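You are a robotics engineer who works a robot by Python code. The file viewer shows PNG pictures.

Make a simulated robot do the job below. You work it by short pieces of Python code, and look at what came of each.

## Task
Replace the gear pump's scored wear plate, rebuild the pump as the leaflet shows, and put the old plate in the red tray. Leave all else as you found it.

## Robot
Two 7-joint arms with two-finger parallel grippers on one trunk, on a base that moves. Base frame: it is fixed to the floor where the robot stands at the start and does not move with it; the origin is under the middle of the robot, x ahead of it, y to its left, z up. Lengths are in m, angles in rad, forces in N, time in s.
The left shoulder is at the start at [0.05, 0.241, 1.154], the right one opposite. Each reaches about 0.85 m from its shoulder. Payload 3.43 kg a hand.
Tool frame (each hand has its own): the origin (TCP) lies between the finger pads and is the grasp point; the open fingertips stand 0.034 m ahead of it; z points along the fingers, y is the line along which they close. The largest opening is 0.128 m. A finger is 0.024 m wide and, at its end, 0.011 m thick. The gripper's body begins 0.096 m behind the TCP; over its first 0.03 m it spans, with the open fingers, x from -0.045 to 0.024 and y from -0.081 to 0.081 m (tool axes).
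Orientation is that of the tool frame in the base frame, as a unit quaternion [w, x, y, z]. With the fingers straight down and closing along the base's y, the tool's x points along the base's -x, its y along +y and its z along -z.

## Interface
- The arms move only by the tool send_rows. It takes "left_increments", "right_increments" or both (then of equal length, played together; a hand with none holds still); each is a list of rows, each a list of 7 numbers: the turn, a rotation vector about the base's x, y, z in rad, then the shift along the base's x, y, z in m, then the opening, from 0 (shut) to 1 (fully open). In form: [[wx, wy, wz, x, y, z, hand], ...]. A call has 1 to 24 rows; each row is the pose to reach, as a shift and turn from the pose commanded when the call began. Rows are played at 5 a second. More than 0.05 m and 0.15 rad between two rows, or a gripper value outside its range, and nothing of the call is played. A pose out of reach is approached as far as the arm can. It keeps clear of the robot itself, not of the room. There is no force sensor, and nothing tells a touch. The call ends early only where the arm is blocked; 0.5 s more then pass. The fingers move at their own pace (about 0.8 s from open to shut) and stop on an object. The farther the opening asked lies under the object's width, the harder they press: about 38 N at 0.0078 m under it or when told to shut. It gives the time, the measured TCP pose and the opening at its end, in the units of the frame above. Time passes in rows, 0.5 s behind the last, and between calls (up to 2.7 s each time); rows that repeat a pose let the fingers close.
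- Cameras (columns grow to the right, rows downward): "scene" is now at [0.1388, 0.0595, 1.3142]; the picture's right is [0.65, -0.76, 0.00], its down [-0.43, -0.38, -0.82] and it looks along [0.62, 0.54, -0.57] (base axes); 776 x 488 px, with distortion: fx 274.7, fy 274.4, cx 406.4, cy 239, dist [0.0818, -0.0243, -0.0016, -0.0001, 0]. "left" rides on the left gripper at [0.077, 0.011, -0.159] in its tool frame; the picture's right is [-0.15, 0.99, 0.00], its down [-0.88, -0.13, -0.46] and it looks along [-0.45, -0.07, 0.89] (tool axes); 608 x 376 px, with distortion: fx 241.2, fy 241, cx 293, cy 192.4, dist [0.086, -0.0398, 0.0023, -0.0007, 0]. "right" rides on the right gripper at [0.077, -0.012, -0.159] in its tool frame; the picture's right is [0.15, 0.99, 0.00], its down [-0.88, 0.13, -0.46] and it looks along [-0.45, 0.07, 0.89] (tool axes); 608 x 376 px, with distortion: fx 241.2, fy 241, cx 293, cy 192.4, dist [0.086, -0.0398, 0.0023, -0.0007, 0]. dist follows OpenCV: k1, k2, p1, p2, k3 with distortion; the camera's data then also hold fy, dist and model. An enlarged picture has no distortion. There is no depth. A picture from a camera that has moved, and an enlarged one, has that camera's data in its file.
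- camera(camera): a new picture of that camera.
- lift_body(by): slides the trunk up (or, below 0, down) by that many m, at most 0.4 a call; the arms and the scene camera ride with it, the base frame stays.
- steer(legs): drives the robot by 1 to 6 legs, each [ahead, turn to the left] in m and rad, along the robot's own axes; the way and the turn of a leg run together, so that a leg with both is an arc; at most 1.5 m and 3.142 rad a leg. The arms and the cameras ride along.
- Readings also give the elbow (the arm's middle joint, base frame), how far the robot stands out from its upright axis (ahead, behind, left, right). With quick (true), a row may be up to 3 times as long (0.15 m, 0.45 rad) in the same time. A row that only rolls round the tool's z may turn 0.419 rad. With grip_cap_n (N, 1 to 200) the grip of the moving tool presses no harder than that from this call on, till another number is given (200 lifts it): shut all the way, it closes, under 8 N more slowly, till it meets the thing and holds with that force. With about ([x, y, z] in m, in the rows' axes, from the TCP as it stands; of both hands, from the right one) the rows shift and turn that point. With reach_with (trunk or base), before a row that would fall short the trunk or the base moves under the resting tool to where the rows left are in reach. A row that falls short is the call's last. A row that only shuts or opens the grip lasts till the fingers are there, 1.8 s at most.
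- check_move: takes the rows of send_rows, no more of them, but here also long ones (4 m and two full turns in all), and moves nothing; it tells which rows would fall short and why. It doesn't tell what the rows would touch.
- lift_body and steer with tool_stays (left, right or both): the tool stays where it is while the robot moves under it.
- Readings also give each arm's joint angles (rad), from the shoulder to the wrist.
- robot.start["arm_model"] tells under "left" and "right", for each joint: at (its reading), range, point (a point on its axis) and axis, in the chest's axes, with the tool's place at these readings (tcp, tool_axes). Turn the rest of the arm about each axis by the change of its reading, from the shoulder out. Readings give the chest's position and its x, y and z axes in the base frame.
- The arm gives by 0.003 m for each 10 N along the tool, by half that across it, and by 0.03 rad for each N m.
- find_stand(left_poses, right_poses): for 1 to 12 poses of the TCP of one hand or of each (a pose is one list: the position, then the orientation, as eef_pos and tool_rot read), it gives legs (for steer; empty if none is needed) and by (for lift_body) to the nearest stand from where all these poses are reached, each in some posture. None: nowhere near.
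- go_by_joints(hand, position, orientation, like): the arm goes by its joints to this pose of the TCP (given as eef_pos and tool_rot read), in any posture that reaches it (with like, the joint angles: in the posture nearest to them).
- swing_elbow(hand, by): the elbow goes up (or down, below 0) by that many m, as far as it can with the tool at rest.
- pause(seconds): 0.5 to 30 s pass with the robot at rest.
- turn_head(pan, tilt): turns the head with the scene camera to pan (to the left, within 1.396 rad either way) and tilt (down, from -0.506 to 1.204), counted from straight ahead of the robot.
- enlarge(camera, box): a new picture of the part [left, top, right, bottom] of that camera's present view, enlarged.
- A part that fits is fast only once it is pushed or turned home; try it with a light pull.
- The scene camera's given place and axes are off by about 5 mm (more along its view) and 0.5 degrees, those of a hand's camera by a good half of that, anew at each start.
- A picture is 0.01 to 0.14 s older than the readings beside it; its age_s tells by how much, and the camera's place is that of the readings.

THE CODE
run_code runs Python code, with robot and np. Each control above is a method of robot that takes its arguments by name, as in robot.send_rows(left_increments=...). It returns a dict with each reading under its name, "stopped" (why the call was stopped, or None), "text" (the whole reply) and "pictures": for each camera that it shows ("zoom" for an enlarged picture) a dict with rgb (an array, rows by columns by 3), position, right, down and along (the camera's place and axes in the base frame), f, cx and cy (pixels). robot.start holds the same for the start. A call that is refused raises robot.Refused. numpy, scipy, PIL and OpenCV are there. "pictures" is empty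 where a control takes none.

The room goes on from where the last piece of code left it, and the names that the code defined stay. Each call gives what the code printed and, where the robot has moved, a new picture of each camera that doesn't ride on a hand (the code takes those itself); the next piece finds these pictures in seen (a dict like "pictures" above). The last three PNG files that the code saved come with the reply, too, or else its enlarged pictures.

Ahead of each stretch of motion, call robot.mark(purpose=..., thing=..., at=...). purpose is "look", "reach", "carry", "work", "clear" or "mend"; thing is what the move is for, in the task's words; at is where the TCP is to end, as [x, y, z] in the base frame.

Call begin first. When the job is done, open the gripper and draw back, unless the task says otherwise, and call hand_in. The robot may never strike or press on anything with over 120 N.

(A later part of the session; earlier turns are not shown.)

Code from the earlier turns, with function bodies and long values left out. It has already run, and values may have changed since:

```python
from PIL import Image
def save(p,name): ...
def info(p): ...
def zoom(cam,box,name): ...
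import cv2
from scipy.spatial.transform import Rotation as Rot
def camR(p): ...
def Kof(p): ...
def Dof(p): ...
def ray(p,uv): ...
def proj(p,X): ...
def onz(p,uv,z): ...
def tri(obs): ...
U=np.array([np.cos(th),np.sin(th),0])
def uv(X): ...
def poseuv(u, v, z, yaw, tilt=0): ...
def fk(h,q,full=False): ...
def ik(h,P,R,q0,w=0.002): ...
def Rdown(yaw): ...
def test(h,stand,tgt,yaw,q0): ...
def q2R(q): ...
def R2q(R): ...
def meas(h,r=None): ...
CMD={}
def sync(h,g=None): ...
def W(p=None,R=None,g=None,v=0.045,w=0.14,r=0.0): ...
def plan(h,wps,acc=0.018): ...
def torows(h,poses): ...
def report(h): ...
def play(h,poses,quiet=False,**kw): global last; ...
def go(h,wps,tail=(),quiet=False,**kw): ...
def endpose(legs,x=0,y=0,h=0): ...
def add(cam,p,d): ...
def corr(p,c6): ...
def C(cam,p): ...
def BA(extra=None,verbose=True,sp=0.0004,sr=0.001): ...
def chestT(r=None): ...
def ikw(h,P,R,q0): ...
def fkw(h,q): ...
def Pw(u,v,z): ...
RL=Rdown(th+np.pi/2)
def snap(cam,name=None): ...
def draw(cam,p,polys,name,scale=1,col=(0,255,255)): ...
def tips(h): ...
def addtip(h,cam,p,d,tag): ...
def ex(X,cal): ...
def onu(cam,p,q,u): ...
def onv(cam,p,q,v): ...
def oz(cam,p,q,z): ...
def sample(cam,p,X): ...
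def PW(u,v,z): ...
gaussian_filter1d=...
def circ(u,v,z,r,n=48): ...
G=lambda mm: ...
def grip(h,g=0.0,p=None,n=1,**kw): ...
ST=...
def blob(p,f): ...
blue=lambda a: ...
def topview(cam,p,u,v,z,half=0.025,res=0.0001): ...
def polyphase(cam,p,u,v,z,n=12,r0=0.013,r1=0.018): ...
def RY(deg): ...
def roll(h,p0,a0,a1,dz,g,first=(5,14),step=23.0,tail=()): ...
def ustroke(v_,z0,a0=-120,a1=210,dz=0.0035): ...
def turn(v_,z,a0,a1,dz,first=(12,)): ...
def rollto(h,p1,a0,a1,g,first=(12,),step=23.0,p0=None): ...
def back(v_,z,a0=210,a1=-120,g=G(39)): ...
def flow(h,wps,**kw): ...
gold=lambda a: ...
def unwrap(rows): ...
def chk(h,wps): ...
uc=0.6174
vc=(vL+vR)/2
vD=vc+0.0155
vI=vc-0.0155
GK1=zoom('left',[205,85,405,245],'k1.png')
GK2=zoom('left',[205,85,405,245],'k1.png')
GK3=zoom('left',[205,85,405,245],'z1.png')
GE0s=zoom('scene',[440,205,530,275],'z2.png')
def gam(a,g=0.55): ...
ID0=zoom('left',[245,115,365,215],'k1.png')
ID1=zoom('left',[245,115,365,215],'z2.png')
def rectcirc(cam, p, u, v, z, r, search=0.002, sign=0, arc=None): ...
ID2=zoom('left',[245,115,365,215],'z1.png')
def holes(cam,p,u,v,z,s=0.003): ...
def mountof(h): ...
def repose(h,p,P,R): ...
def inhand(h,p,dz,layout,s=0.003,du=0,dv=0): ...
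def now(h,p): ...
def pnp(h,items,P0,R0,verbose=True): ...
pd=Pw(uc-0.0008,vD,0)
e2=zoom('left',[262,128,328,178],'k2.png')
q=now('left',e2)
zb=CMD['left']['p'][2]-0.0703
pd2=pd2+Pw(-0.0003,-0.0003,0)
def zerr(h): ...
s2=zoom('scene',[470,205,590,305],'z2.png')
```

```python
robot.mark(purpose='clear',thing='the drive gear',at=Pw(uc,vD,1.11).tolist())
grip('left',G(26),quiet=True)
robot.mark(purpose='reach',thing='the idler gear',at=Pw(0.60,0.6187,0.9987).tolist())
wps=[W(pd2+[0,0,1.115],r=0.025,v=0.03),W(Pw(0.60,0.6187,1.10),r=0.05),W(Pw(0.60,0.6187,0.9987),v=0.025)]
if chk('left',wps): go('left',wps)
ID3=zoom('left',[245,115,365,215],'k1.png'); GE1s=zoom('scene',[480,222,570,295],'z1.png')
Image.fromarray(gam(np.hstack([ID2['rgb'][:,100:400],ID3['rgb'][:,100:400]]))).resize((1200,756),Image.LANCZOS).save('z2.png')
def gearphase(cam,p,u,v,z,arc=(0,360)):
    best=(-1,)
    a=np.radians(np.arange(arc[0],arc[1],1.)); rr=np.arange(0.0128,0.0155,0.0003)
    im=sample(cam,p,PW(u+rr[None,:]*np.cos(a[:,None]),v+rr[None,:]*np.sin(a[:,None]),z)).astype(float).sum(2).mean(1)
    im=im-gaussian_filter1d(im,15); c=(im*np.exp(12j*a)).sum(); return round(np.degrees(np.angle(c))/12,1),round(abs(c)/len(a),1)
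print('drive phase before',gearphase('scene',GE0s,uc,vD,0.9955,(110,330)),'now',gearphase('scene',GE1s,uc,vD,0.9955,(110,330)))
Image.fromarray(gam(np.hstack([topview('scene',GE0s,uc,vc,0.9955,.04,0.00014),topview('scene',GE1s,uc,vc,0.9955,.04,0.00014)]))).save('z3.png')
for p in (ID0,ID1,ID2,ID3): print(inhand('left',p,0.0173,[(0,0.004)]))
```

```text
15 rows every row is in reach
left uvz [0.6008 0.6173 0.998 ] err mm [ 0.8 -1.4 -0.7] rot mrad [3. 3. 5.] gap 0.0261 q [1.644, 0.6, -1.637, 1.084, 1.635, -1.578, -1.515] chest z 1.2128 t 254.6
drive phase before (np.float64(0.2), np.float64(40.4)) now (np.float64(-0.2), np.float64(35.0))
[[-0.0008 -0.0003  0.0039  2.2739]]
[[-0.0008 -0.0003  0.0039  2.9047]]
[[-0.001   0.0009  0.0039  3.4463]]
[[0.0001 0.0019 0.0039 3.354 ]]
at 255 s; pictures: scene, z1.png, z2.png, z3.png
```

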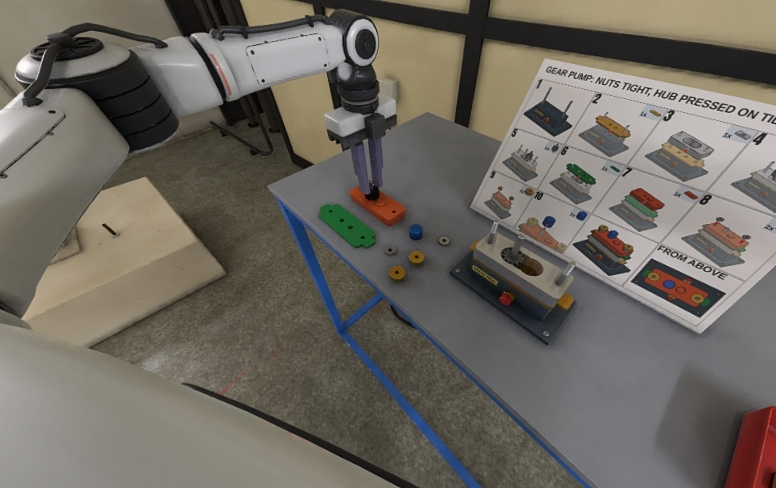

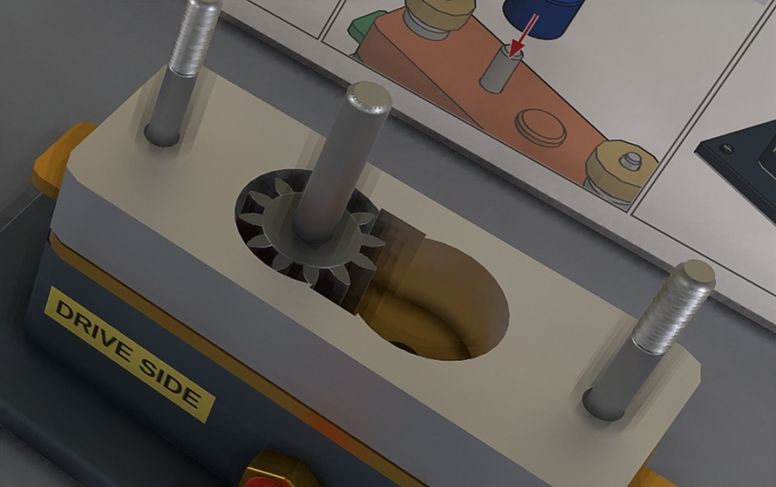

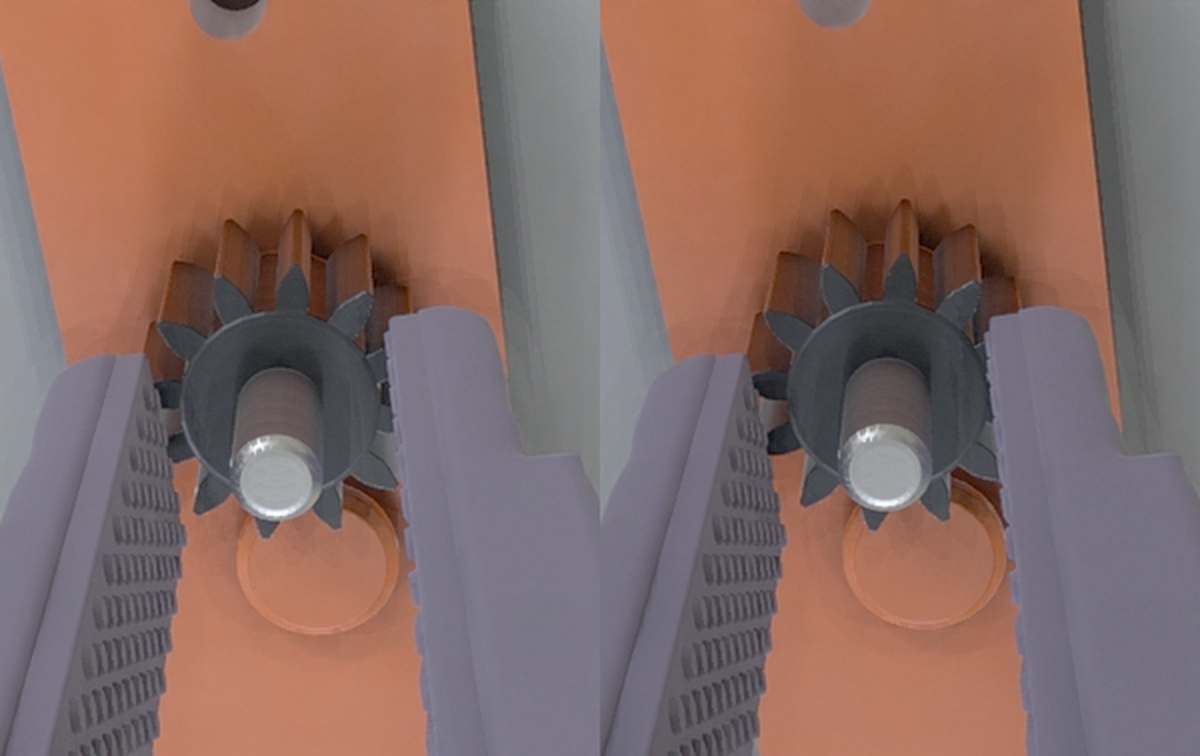

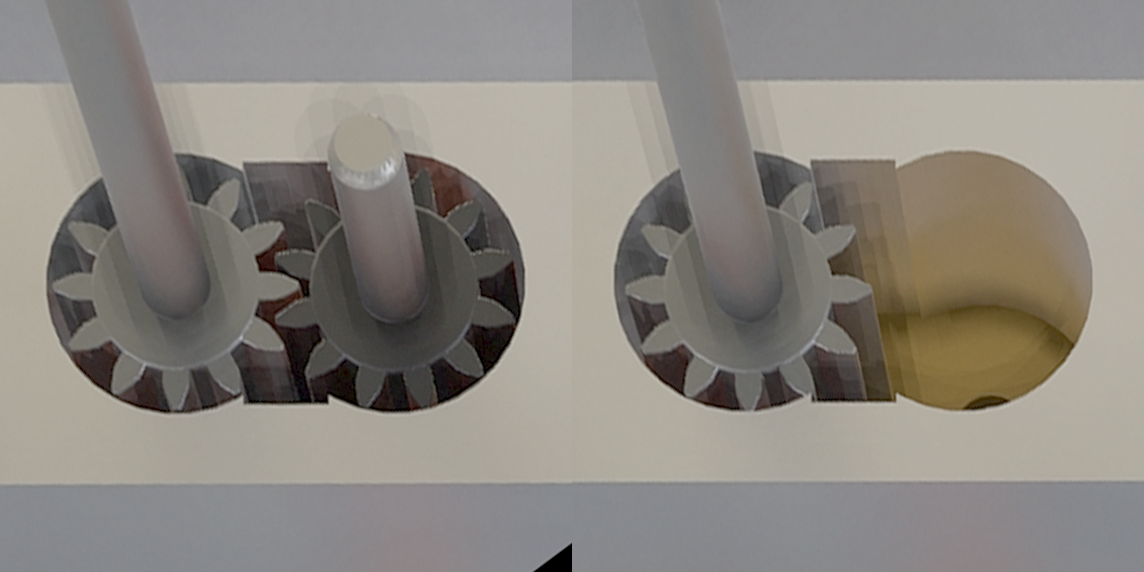

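```python
robot.mark(purpose='carry',thing='the idler gear, into mesh in the housing',at=Pw(uc,vI,1.0335).tolist())
p=CMD['left']['p']+Pw(0.0008,0.0018,0.0003)
play('left',[(p,RL,G(26)),(p,RL,0.0)],quiet=True)
ID4=zoom('left',[245,115,365,215],'k1.png'); print(inhand('left',ID4,0.0173,[(0,0.004)]))
go('left',[W(p+[0,0,0.022],v=0.007)],quiet=True)
s3=zoom('scene',[340,165,420,235],'z1.png')
go('left',[W(p+[0,0,0.145],r=0.06),W(Pw(uc,vI,1.145),r=0.012),W(Pw(uc+0.0003,vI,1.0605),v=0.018)])
ID5=zoom('left',[245,115,365,215],'k1.png'); print(inhand('left',ID5,0.0173,[(0,0.004)]))
e2=zoom('left',[262,128,328,178],'k2.png'); s2=zoom('scene',[500,235,555,285],'k1.png'); ID5f=zoom('left',[215,30,395,215],'k1.png')
q=now('left',e2); zb=CMD['left']['p'][2]-0.0614
Image.fromarray(gam(np.hstack([e2['rgb'],cv2.resize(s2['rgb'],(602,378))]),0.6)).save('z2.png')
Image.fromarray(gam(np.hstack([topview('scene',s2,uc,vI,0.996,.025,0.00008),topview('left',q,uc,vI,0.996,.025,0.00008)]))).save('z3.png')
```

```text
[[-0.0007 -0.0007  0.0039  3.0507]]
left uvz [0.617  0.2497 1.0577] err mm [-0.7 -0.7 -2.8] rot mrad [ 3. -0.  5.] gap 0.009 q [1.798, -0.003, -1.607, 1.283, 1.799, -1.6, -0.709] chest z 1.2125 t 260.7
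[[-0.0007 -0.0007  0.0039  2.9933]]
at 261 s; pictures: scene, k1.png, z2.png, z3.png
```

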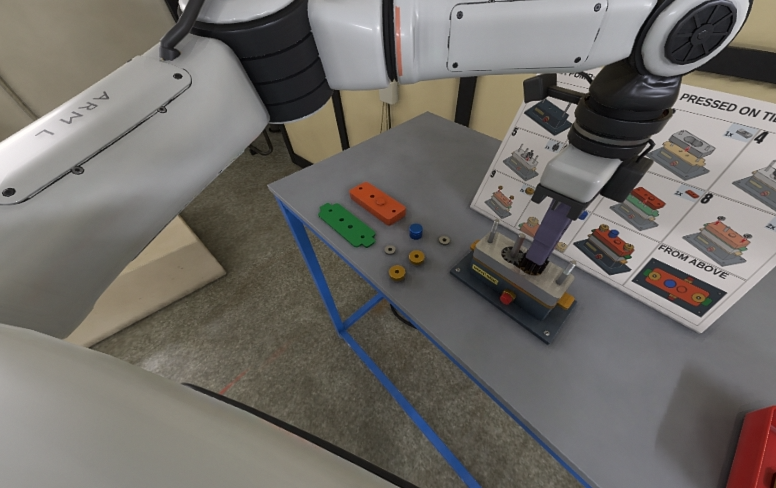

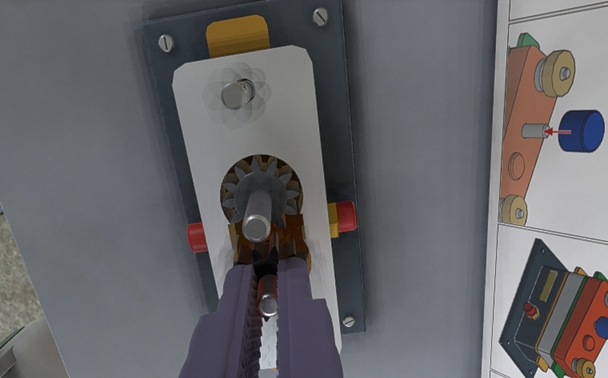

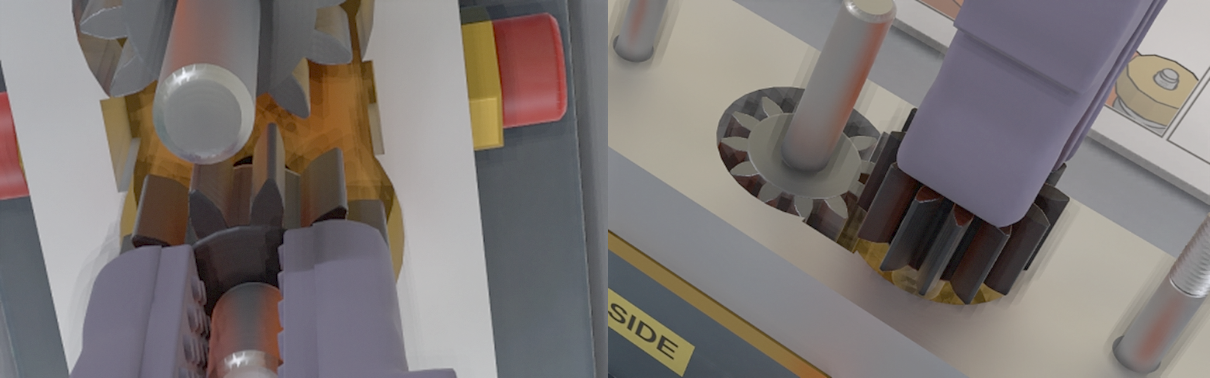

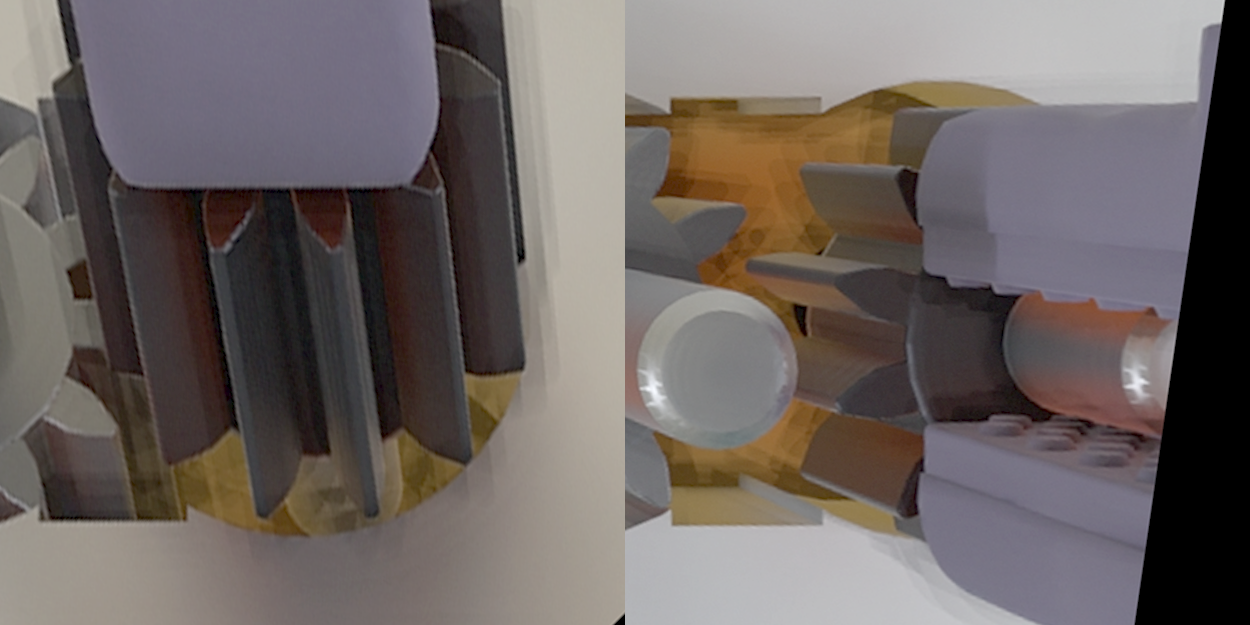

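```python
pi_=Pw(uc+0.0003+0.0008,vI+0.0011,0)
go('left',[W(pi_+[0,0,1.0615],v=0.002)])
e2=zoom('left',[262,128,328,178],'k2.png'); s2=zoom('scene',[500,235,555,285],'k1.png')
q=now('left',e2)
Image.fromarray(gam(np.hstack([topview('scene',s2,uc,vI,0.996,.025,0.00008),topview('left',q,uc,vI,0.996,.025,0.00008)]))).save('z3.png')
```

```text
left uvz [0.6171 0.2512 1.0609] err mm [-1.4 -0.3 -0.6] rot mrad [0. 3. 5.] gap 0.009 q [1.799, -0.003, -1.604, 1.276, 1.801, -1.606, -0.716] chest z 1.2125 t 261.1
at 261 s; pictures: scene, k2.png, k1.png, z3.png
```

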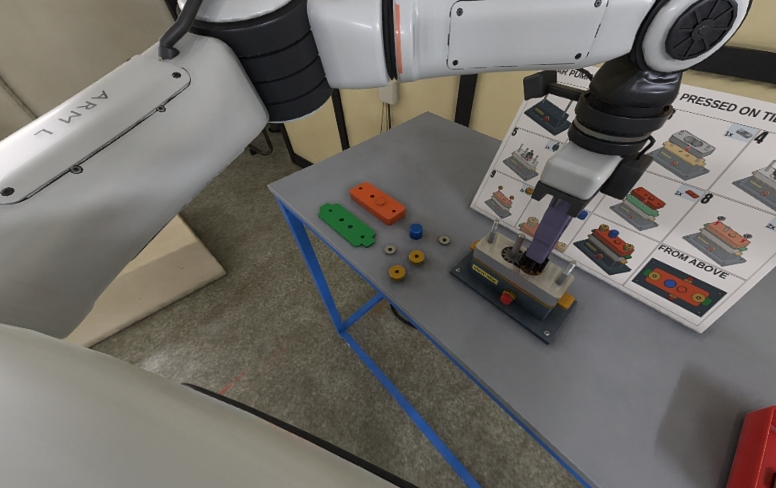

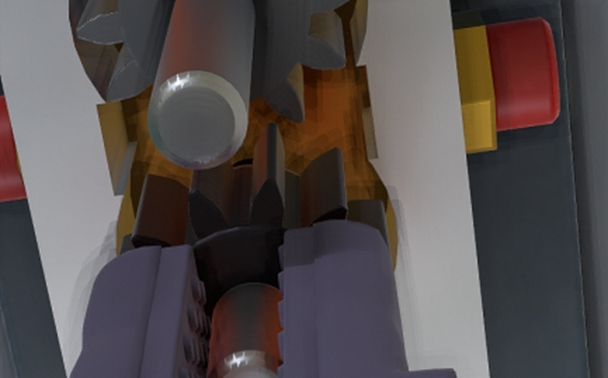

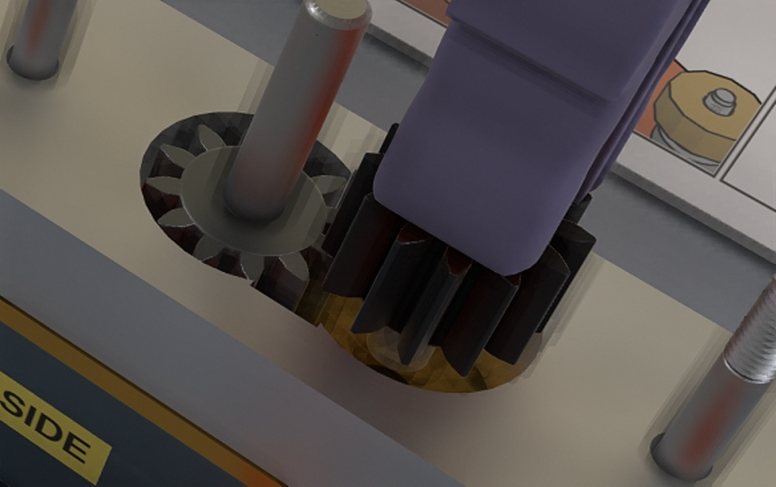

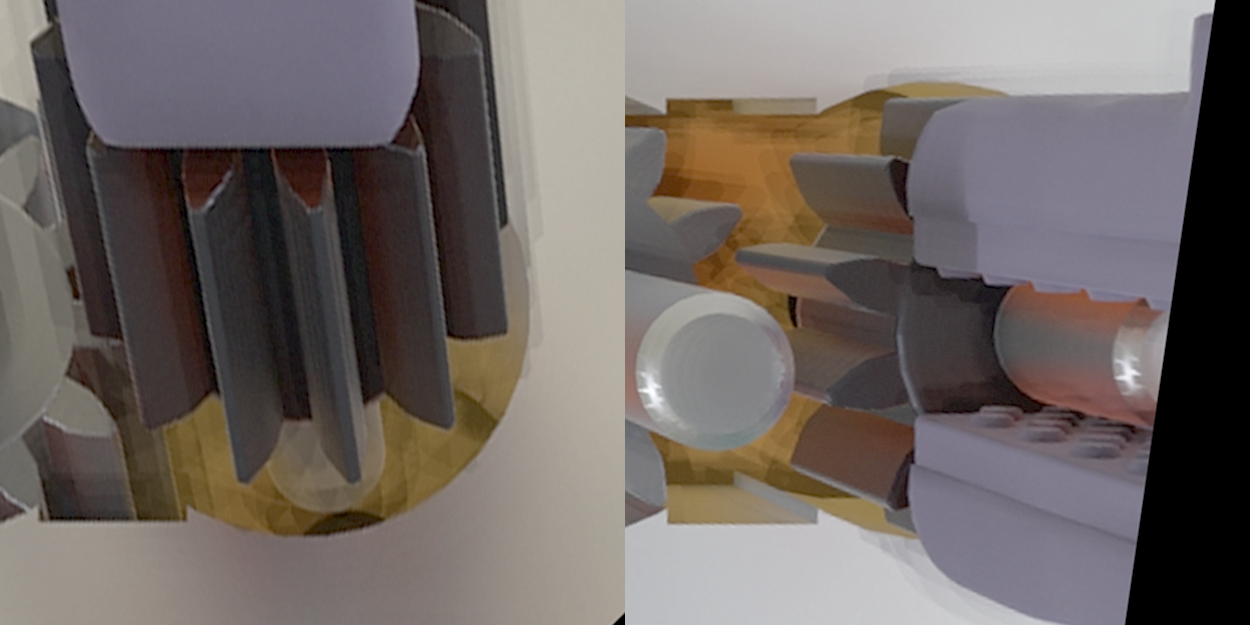

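```python
pi_=pi_+Pw(-0.0002,-0.0002,0)
go('left',[W(pi_+[0,0,1.0535],v=0.003)])
if zerr('left')<0.002:
    go('left',[W(pi_+[0,0,1.041],v=0.004)])
    if zerr('left')<0.002: go('left',[W(pi_+[0,0,1.034],v=0.004)])
ID6=zoom('left',[245,115,365,215],'z1.png'); s2=zoom('scene',[480,222,570,295],'z2.png'); print(inhand('left',ID6,0.0173,[(0,0.004)]))
```

```text
left uvz [0.6185 0.2504 1.0554] err mm [ 0.2 -0.9  1.9] rot mrad [ 4. -5.  2.] gap 0.009 q [1.794, -0.007, -1.607, 1.279, 1.791, -1.6, -0.71] chest z 1.2126 t 262.0
left uvz [0.6177 0.2489 1.05  ] err mm [-0.6 -2.4  9. ] rot mrad [-6. -5.  2.] gap 0.009 q [1.777, -0.003, -1.611, 1.286, 1.782, -1.585, -0.709] chest z 1.2132 t 263.1
[[-0.0009 -0.0026  0.0037  3.6386]]
at 263 s; pictures: scene, z1.png, z2.png
```

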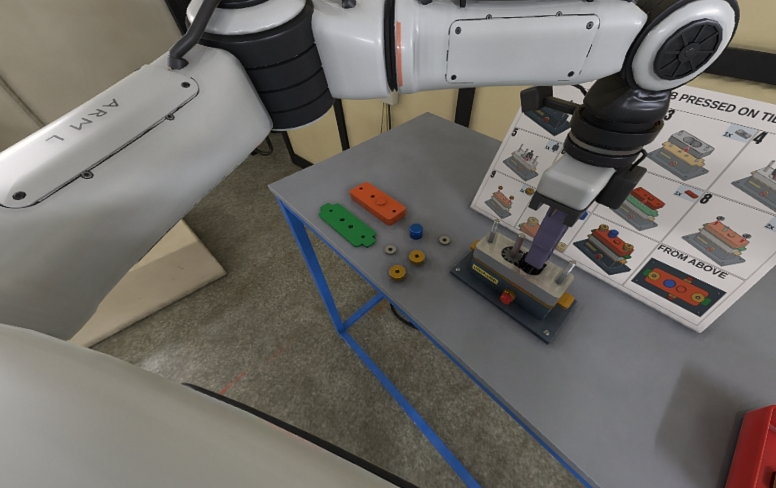

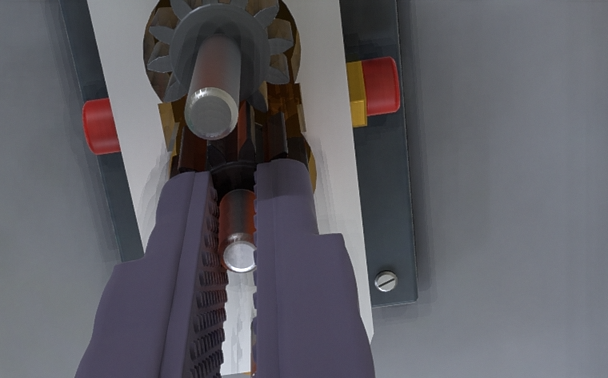

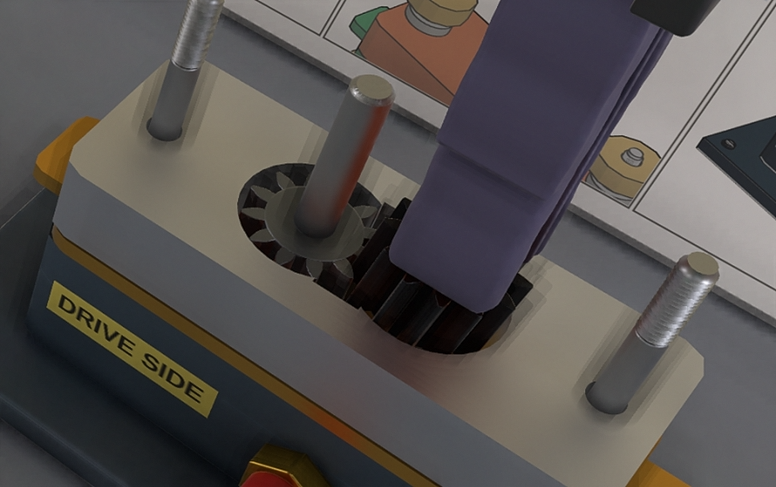

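```python
e2=zoom('left',[262,135,328,190],'k2.png'); s2=zoom('scene',[500,235,555,285],'k1.png'); e3=zoom('left',[215,30,395,215],'k1.png')
Pn,Rn=pnp('left',[(e3,['sNL','sFL','stL','sFR'])],meas('left')[0],meas('left')[1])
q=repose('left',e2,Pn,Rn)
Image.fromarray(gam(cv2.resize(e2['rgb'],None,fx=1.6,fy=1.6,interpolation=cv2.INTER_CUBIC),0.5)).save('z1.png')
Image.fromarray(gam(cv2.resize(s2['rgb'],None,fx=1.4,fy=1.4,interpolation=cv2.INTER_CUBIC),0.45)).save('z2.png')
Image.fromarray(gam(np.hstack([ID5['rgb'][80:330,130:370],ID6['rgb'][80:330,130:370]]),0.5)).resize((1440,750),Image.LANCZOS).save('z3.png')
```

```text
pnp [0.6187 0.2489 1.0481] d mm [ 1.  -0.  -1.9] rot [2.5 2.6 1.1] res [ 0.  -0.1 -0.2  0.4  0.1  0.1 -0.  -0.9]
at 263 s; pictures: z1.png, z2.png, z3.png
```

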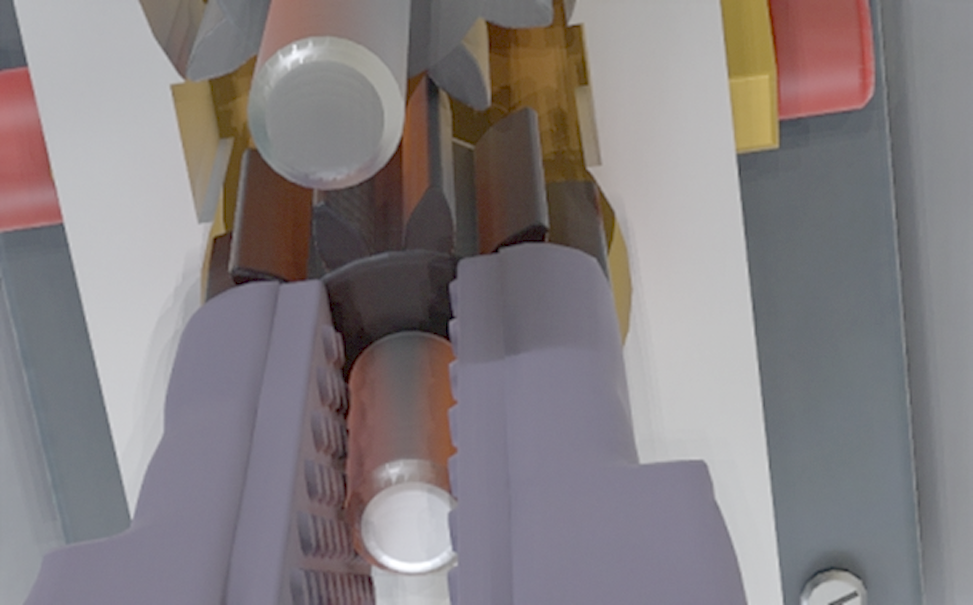

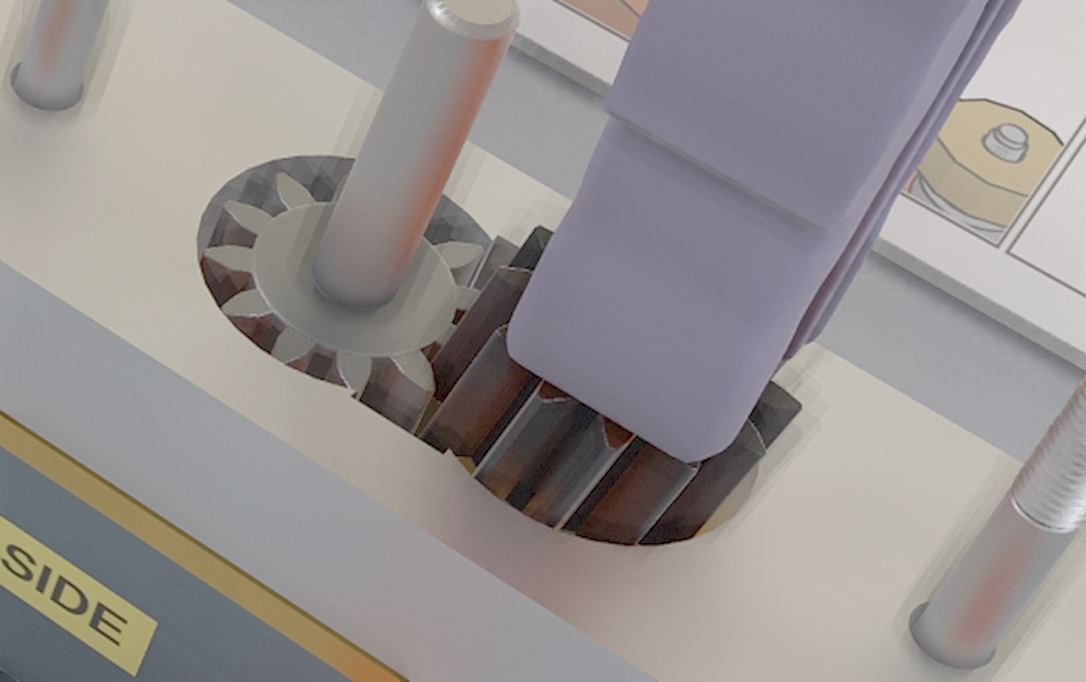

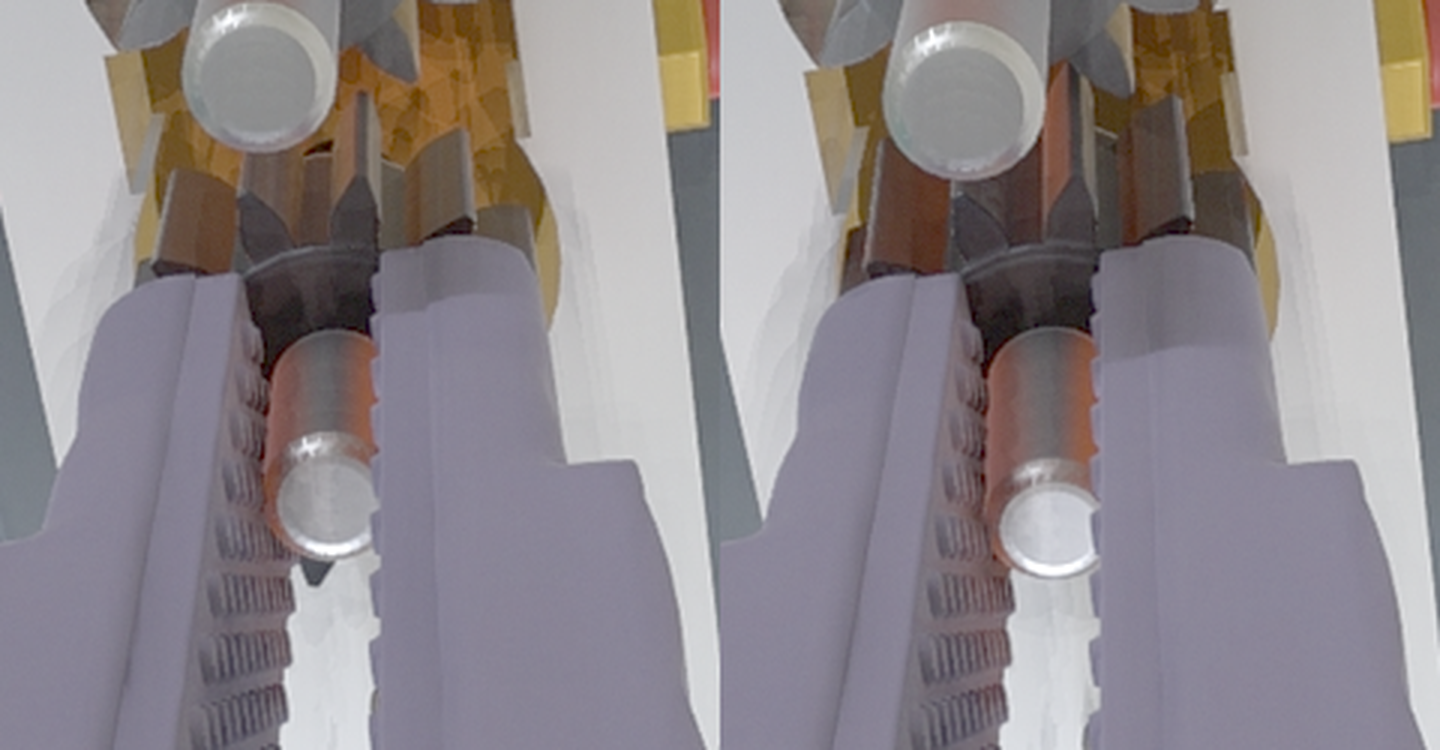

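```python
ut=0.6178-0.0164
for a,b in [((541,402),(477,476)),((616,451),(557,529))]:
    A_=onu('scene',s2,np.array(a)/1.4,ut); B_=onu('scene',s2,np.array(b)/1.4,ut); print(A_,B_,np.degrees(np.arctan2(A_[1]-B_[1],A_[2]-B_[2])))
A_=onu('scene',s2,np.array((697,466))/1.4,0.6178-0.012); B_=onu('scene',s2,np.array((638,543))/1.4,0.6178-0.012); print(A_,B_,np.degrees(np.arctan2(A_[1]-B_[1],A_[2]-B_[2])))
print('drive phase',gearphase('scene',s2,uc,vD,0.9955,(20,230)),gearphase('scene',GE1s,uc,vD,0.9955,(20,230)))
# in-hand: tooth tip top/bottom and shaft top, before and after (tool frame, plane y const)
def ih(p,q,du):
    pp=repose('left',p,Pw(0,0,1.0),RL); return np.round((onu('left',pp,q,du)-[0,0,1])*1000,1)
def ihz(p,q,dz):
    pp=repose('left',p,Pw(0,0,1.0),RL); return np.round((oz('left',pp,q,1-dz)-[0,0,1])*1000,1)
f3=lambda x,y,r:(130+(x-720*r)/3,80+y/3)
for r,p,pts in [(0,ID5,[(362,92),(360,178),(330,497)]),(1,ID6,[(1072,62),(1080,178),(1051,527)])]:
    print([ihz(p,f3(x,y,r),dz) for (x,y),dz in zip(pts,(0.0614,0.0378,0.0173))])
Image.fromarray(gam(topview('scene',s2,uc,vc,0.9955,.04,0.0001),0.5)).save('z1.png')
```

```text
[0.6014 0.2538 1.0114] [0.6014 0.2563 0.9953] -8.614511151903852
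[0.6014 0.2448 1.011 ] [0.6014 0.2462 0.9949] -5.253809639788926
[0.6058 0.2376 1.0108] [0.6058 0.2388 0.9952] -4.685127662141594
drive phase (np.float64(1.9), np.float64(32.7)) (np.float64(1.4), np.float64(36.0))
[array([  3.7,  15.9, -61.4]), array([  3.7,  16.2, -37.8]), array([ -0.6,  -0.2, -17.3])]
[array([  3.2,  18.5, -61.4]), array([  3.7,  16.2, -37.8]), array([ -0.9,  -2.5, -17.3])]
at 263 s; pictures: z1.png
```

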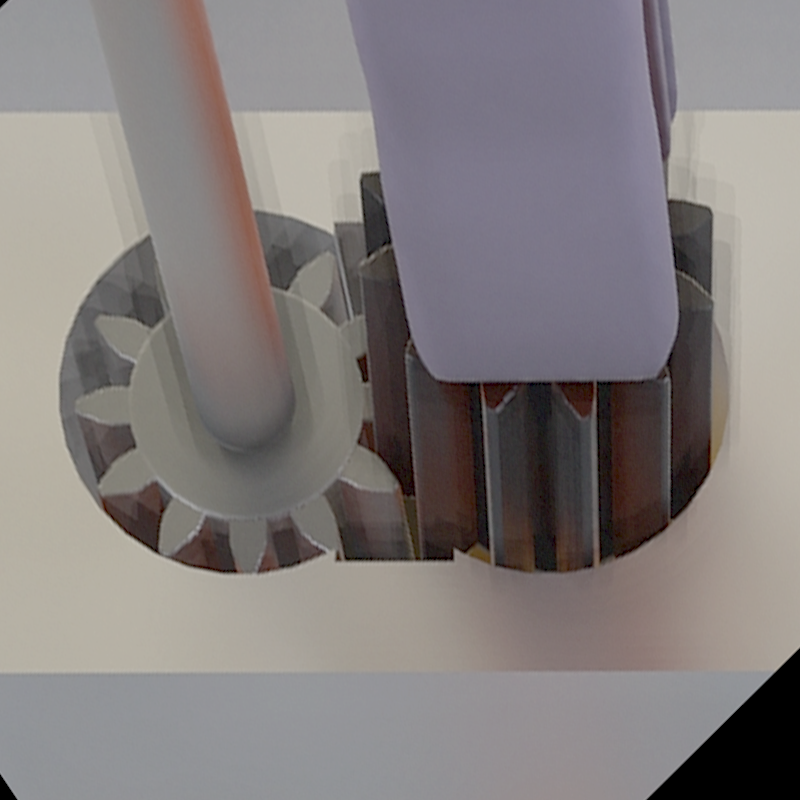

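```python
robot.mark(purpose='mend',thing='the idler gear: set it upright over its hole',at=Pw(0.6183,0.2548,1.0505).tolist())
Rt=Rot.from_rotvec(-U*np.radians(6.3)).as_matrix()@RL
go('left',[W(Pw(0.6183,0.2497,1.0505),v=0.005),W(Pw(0.6183,0.2548,1.051),Rt,v=0.002,w=0.035)])
e2=zoom('left',[245,115,365,215],'k2.png'); s2=zoom('scene',[500,235,555,285],'k1.png'); e3=zoom('left',[215,30,395,215],'k1.png')
Pn,Rn=pnp('left',[(e3,['sNL','sFL','stL','sFR'])],CMD['left']['p'],CMD['left']['R'])
Image.fromarray(gam(topview('scene',s2,uc,vc,0.9955,.04,0.0001),0.5)).save('z1.png')
Image.fromarray(gam(cv2.resize(s2['rgb'],None,fx=1.4,fy=1.4,interpolation=cv2.INTER_CUBIC),0.45)).save('z2.png')
Image.fromarray(gam(np.hstack([ID6['rgb'][80:330,130:370],e2['rgb'][80:330,130:370]]),0.5)).resize((1440,750),Image.LANCZOS).save('z3.png')
```

```text
left uvz [0.6186 0.2527 1.0508] err mm [ 0.3 -2.1 -0.2] rot mrad [-7.  1.  4.] gap 0.009 q [1.738, 0.073, -1.564, 1.319, 1.806, -1.546, -0.742] chest z 1.2117 t 264.8
pnp [0.6195 0.2544 1.0523] d mm [ 1.2 -0.4  1.3] rot [ 0.1 -4.6  1.9] res [-4.   5.5  7.  -2.  -0.8 -1.  -2.7 -2.4]
at 265 s; pictures: scene, z1.png, z2.png, z3.png
```

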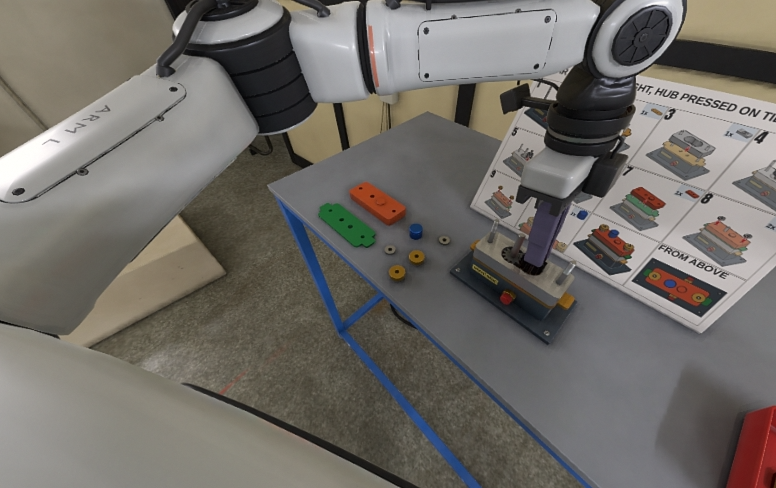

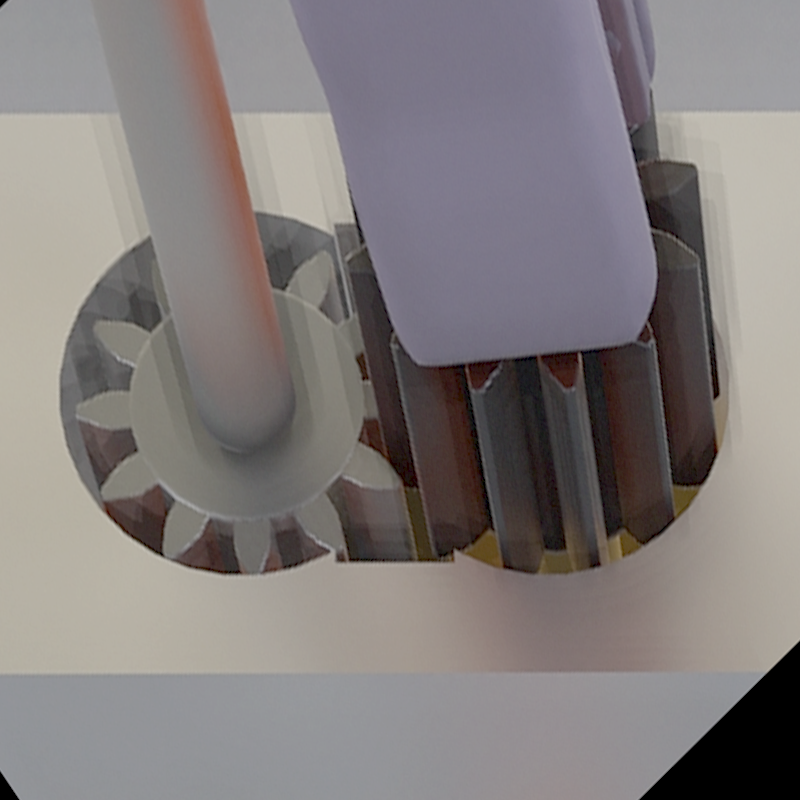

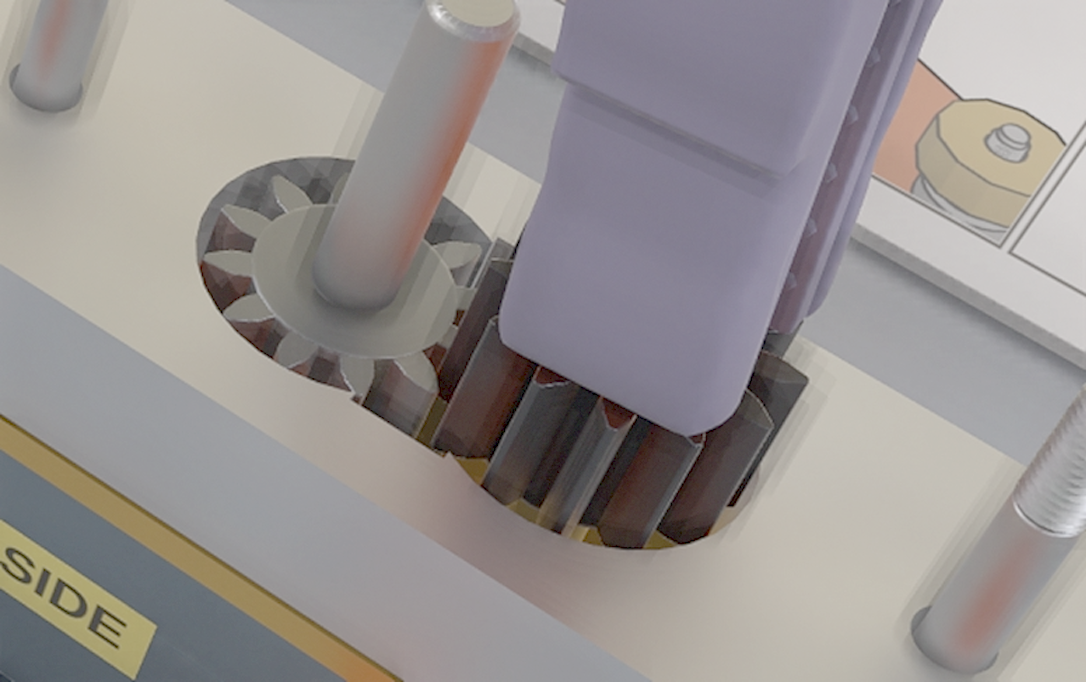

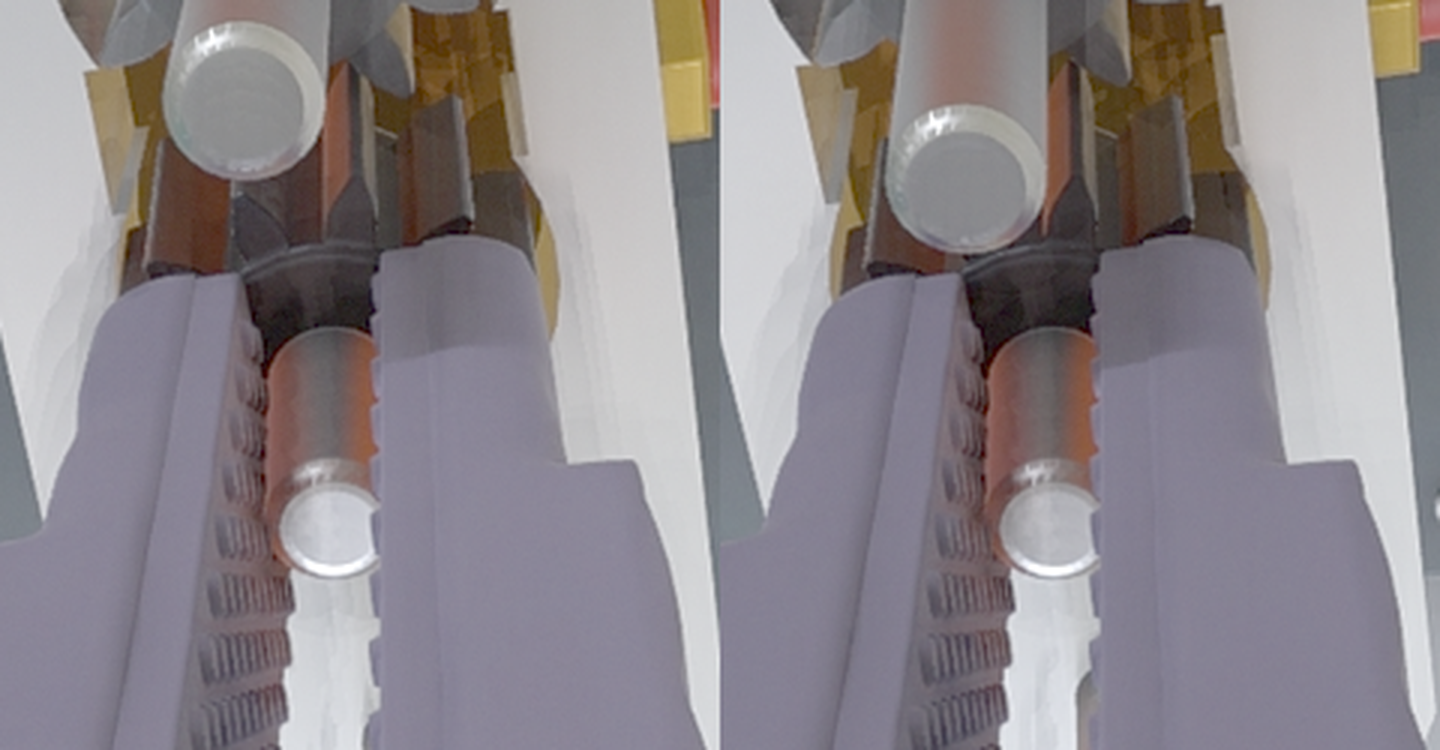

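```python
robot.mark(purpose='carry',thing='the idler gear, into mesh in the housing',at=Pw(0.6181,0.2548,1.034).tolist())
pi2=Pw(0.6181,0.2548,0)
go('left',[W(pi2+[0,0,1.0445],v=0.003)])
if zerr('left')<0.0015:
    go('left',[W(pi2+[0,0,1.039],v=0.003)])
    if zerr('left')<0.0015: go('left',[W(pi2+[0,0,1.034],v=0.003)])
e2=zoom('left',[245,115,365,215],'z1.png'); s2=zoom('scene',[500,235,555,285],'k1.png')
Image.fromarray(gam(s2['rgb'],0.5)).save('z2.png')
```

```text
left uvz [0.6174 0.2549 1.0448] err mm [-0.7  0.1  0.3] rot mrad [-9.  4.  4.] gap 0.009 q [1.726, 0.075, -1.567, 1.323, 1.801, -1.539, -0.744] chest z 1.2116 t 265.7
left uvz [0.6181 0.2541 1.037 ] err mm [-0.  -0.7 -2. ] rot mrad [-6. -4.  3.] gap 0.009 q [1.721, 0.082, -1.587, 1.34, 1.796, -1.513, -0.738] chest z 1.2146 t 266.4
left uvz [0.6173 0.2544 1.0348] err mm [-0.8 -0.4  0.8] rot mrad [-7.  1.  4.] gap 0.009 q [1.714, 0.079, -1.592, 1.337, 1.789, -1.51, -0.738] chest z 1.2146 t 267.1
at 267 s; pictures: scene, z1.png, k1.png, z2.png
```

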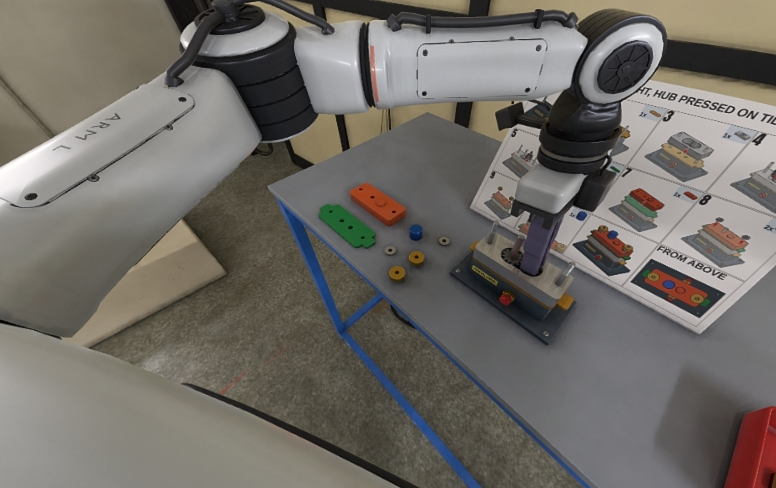

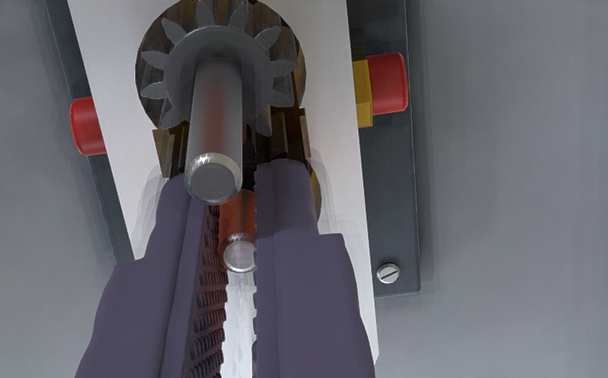

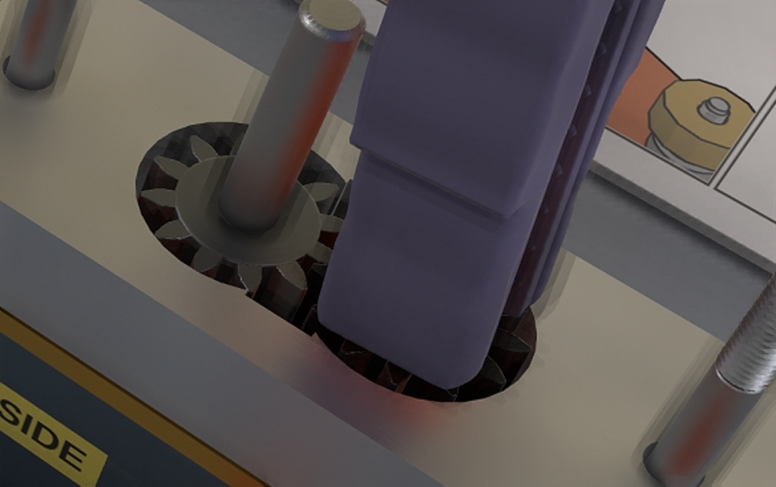

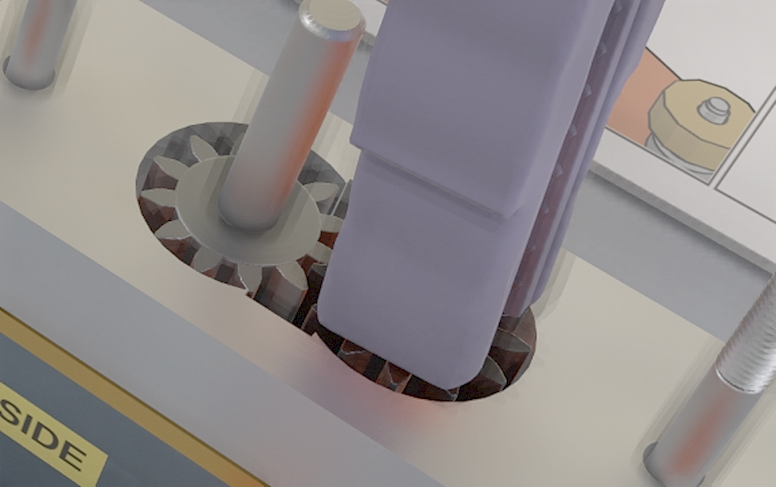

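```python
robot.mark(purpose='clear',thing='the idler gear',at=Pw(uc,0.2548,1.11).tolist())
grip('left',G(26),quiet=True)
u_,v_=ST['gasket']
robot.mark(purpose='reach',thing='the gasket',at=Pw(u_,v_,0.953).tolist())
wps=[W(pi2+[0,0,1.115],RL,r=0.025,v=0.03),W(Pw(u_,v_,1.09),g=G(70),r=0.06),W(Pw(u_,v_,0.963),g=G(68),v=0.03),W(Pw(u_,v_,0.953),v=0.006)]
if chk('left',wps): go('left',wps)
GK4=zoom('left',[205,85,405,245],'k1.png'); GE2s=zoom('scene',[480,222,570,295],'z1.png')
Image.fromarray(gam(np.hstack([topview('scene',GE0s,uc,vc,0.9955,.04,0.00014),topview('scene',GE2s,uc,vc,0.9955,.04,0.00014)]))).save('z2.png')
Image.fromarray(np.hstack([GK1['rgb'][:,110:410],GK4['rgb'][:,110:410]])).resize((1200,756),Image.LANCZOS).save('z3.png')
LG=[(-0.0581,0.005),(-0.0153,0.0057),(0.0153,0.0057),(0.0581,0.005)]
for p in (GK1,GK2,GK3,GK4): print(np.round(inhand('left',p,0.0314,LG,0.004)[:,:3].T*1000,1).tolist())
print('shaft tops',rectcirc('scene',GE2s,uc,vD,1.043,0.004,0.002),rectcirc('scene',GE2s,uc,vI,1.016,0.004,0.002),'before',rectcirc('scene',GE0s,uc,vD,1.043,0.004,0.002),rectcirc('scene',GE0s,uc,vI,1.016,0.004,0.002))
```

```text
18 rows every row is in reach
left uvz [0.5092 0.6056 0.952 ] err mm [-0.8  0.6 -1. ] rot mrad [-7.  2. -6.] gap 0.0681 q [1.604, 0.911, -1.686, 1.571, 1.599, -1.482, -1.347] chest z 1.2102 t 271.9
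[[-0.4, -0.6, -0.8, -1.1], [-57.3, -14.7, 15.7, 58.1], [4.7, 5.6, 5.4, 4.7]]
[[-0.4, -0.6, -0.7, -0.6], [-57.4, -14.8, 15.7, 58.2], [4.7, 5.4, 5.4, 4.7]]
[[-0.3, -0.5, -0.7, -0.9], [-57.4, -14.8, 15.7, 57.9], [4.7, 5.4, 5.4, 4.7]]
[[1.5, 1.2, 0.9, 0.6], [-58.2, -15.5, 15.1, 57.7], [4.7, 5.4, 5.4, 4.7]]
shaft tops [0.6179 0.2815 0.0039 1.8386] [0.6179 0.2508 0.0039 1.687 ] before [0.6183 0.2816 0.0039 1.8522] [0.6161 0.2509 0.0043 1.5794]
at 272 s; pictures: scene, z1.png, z2.png, z3.png
```

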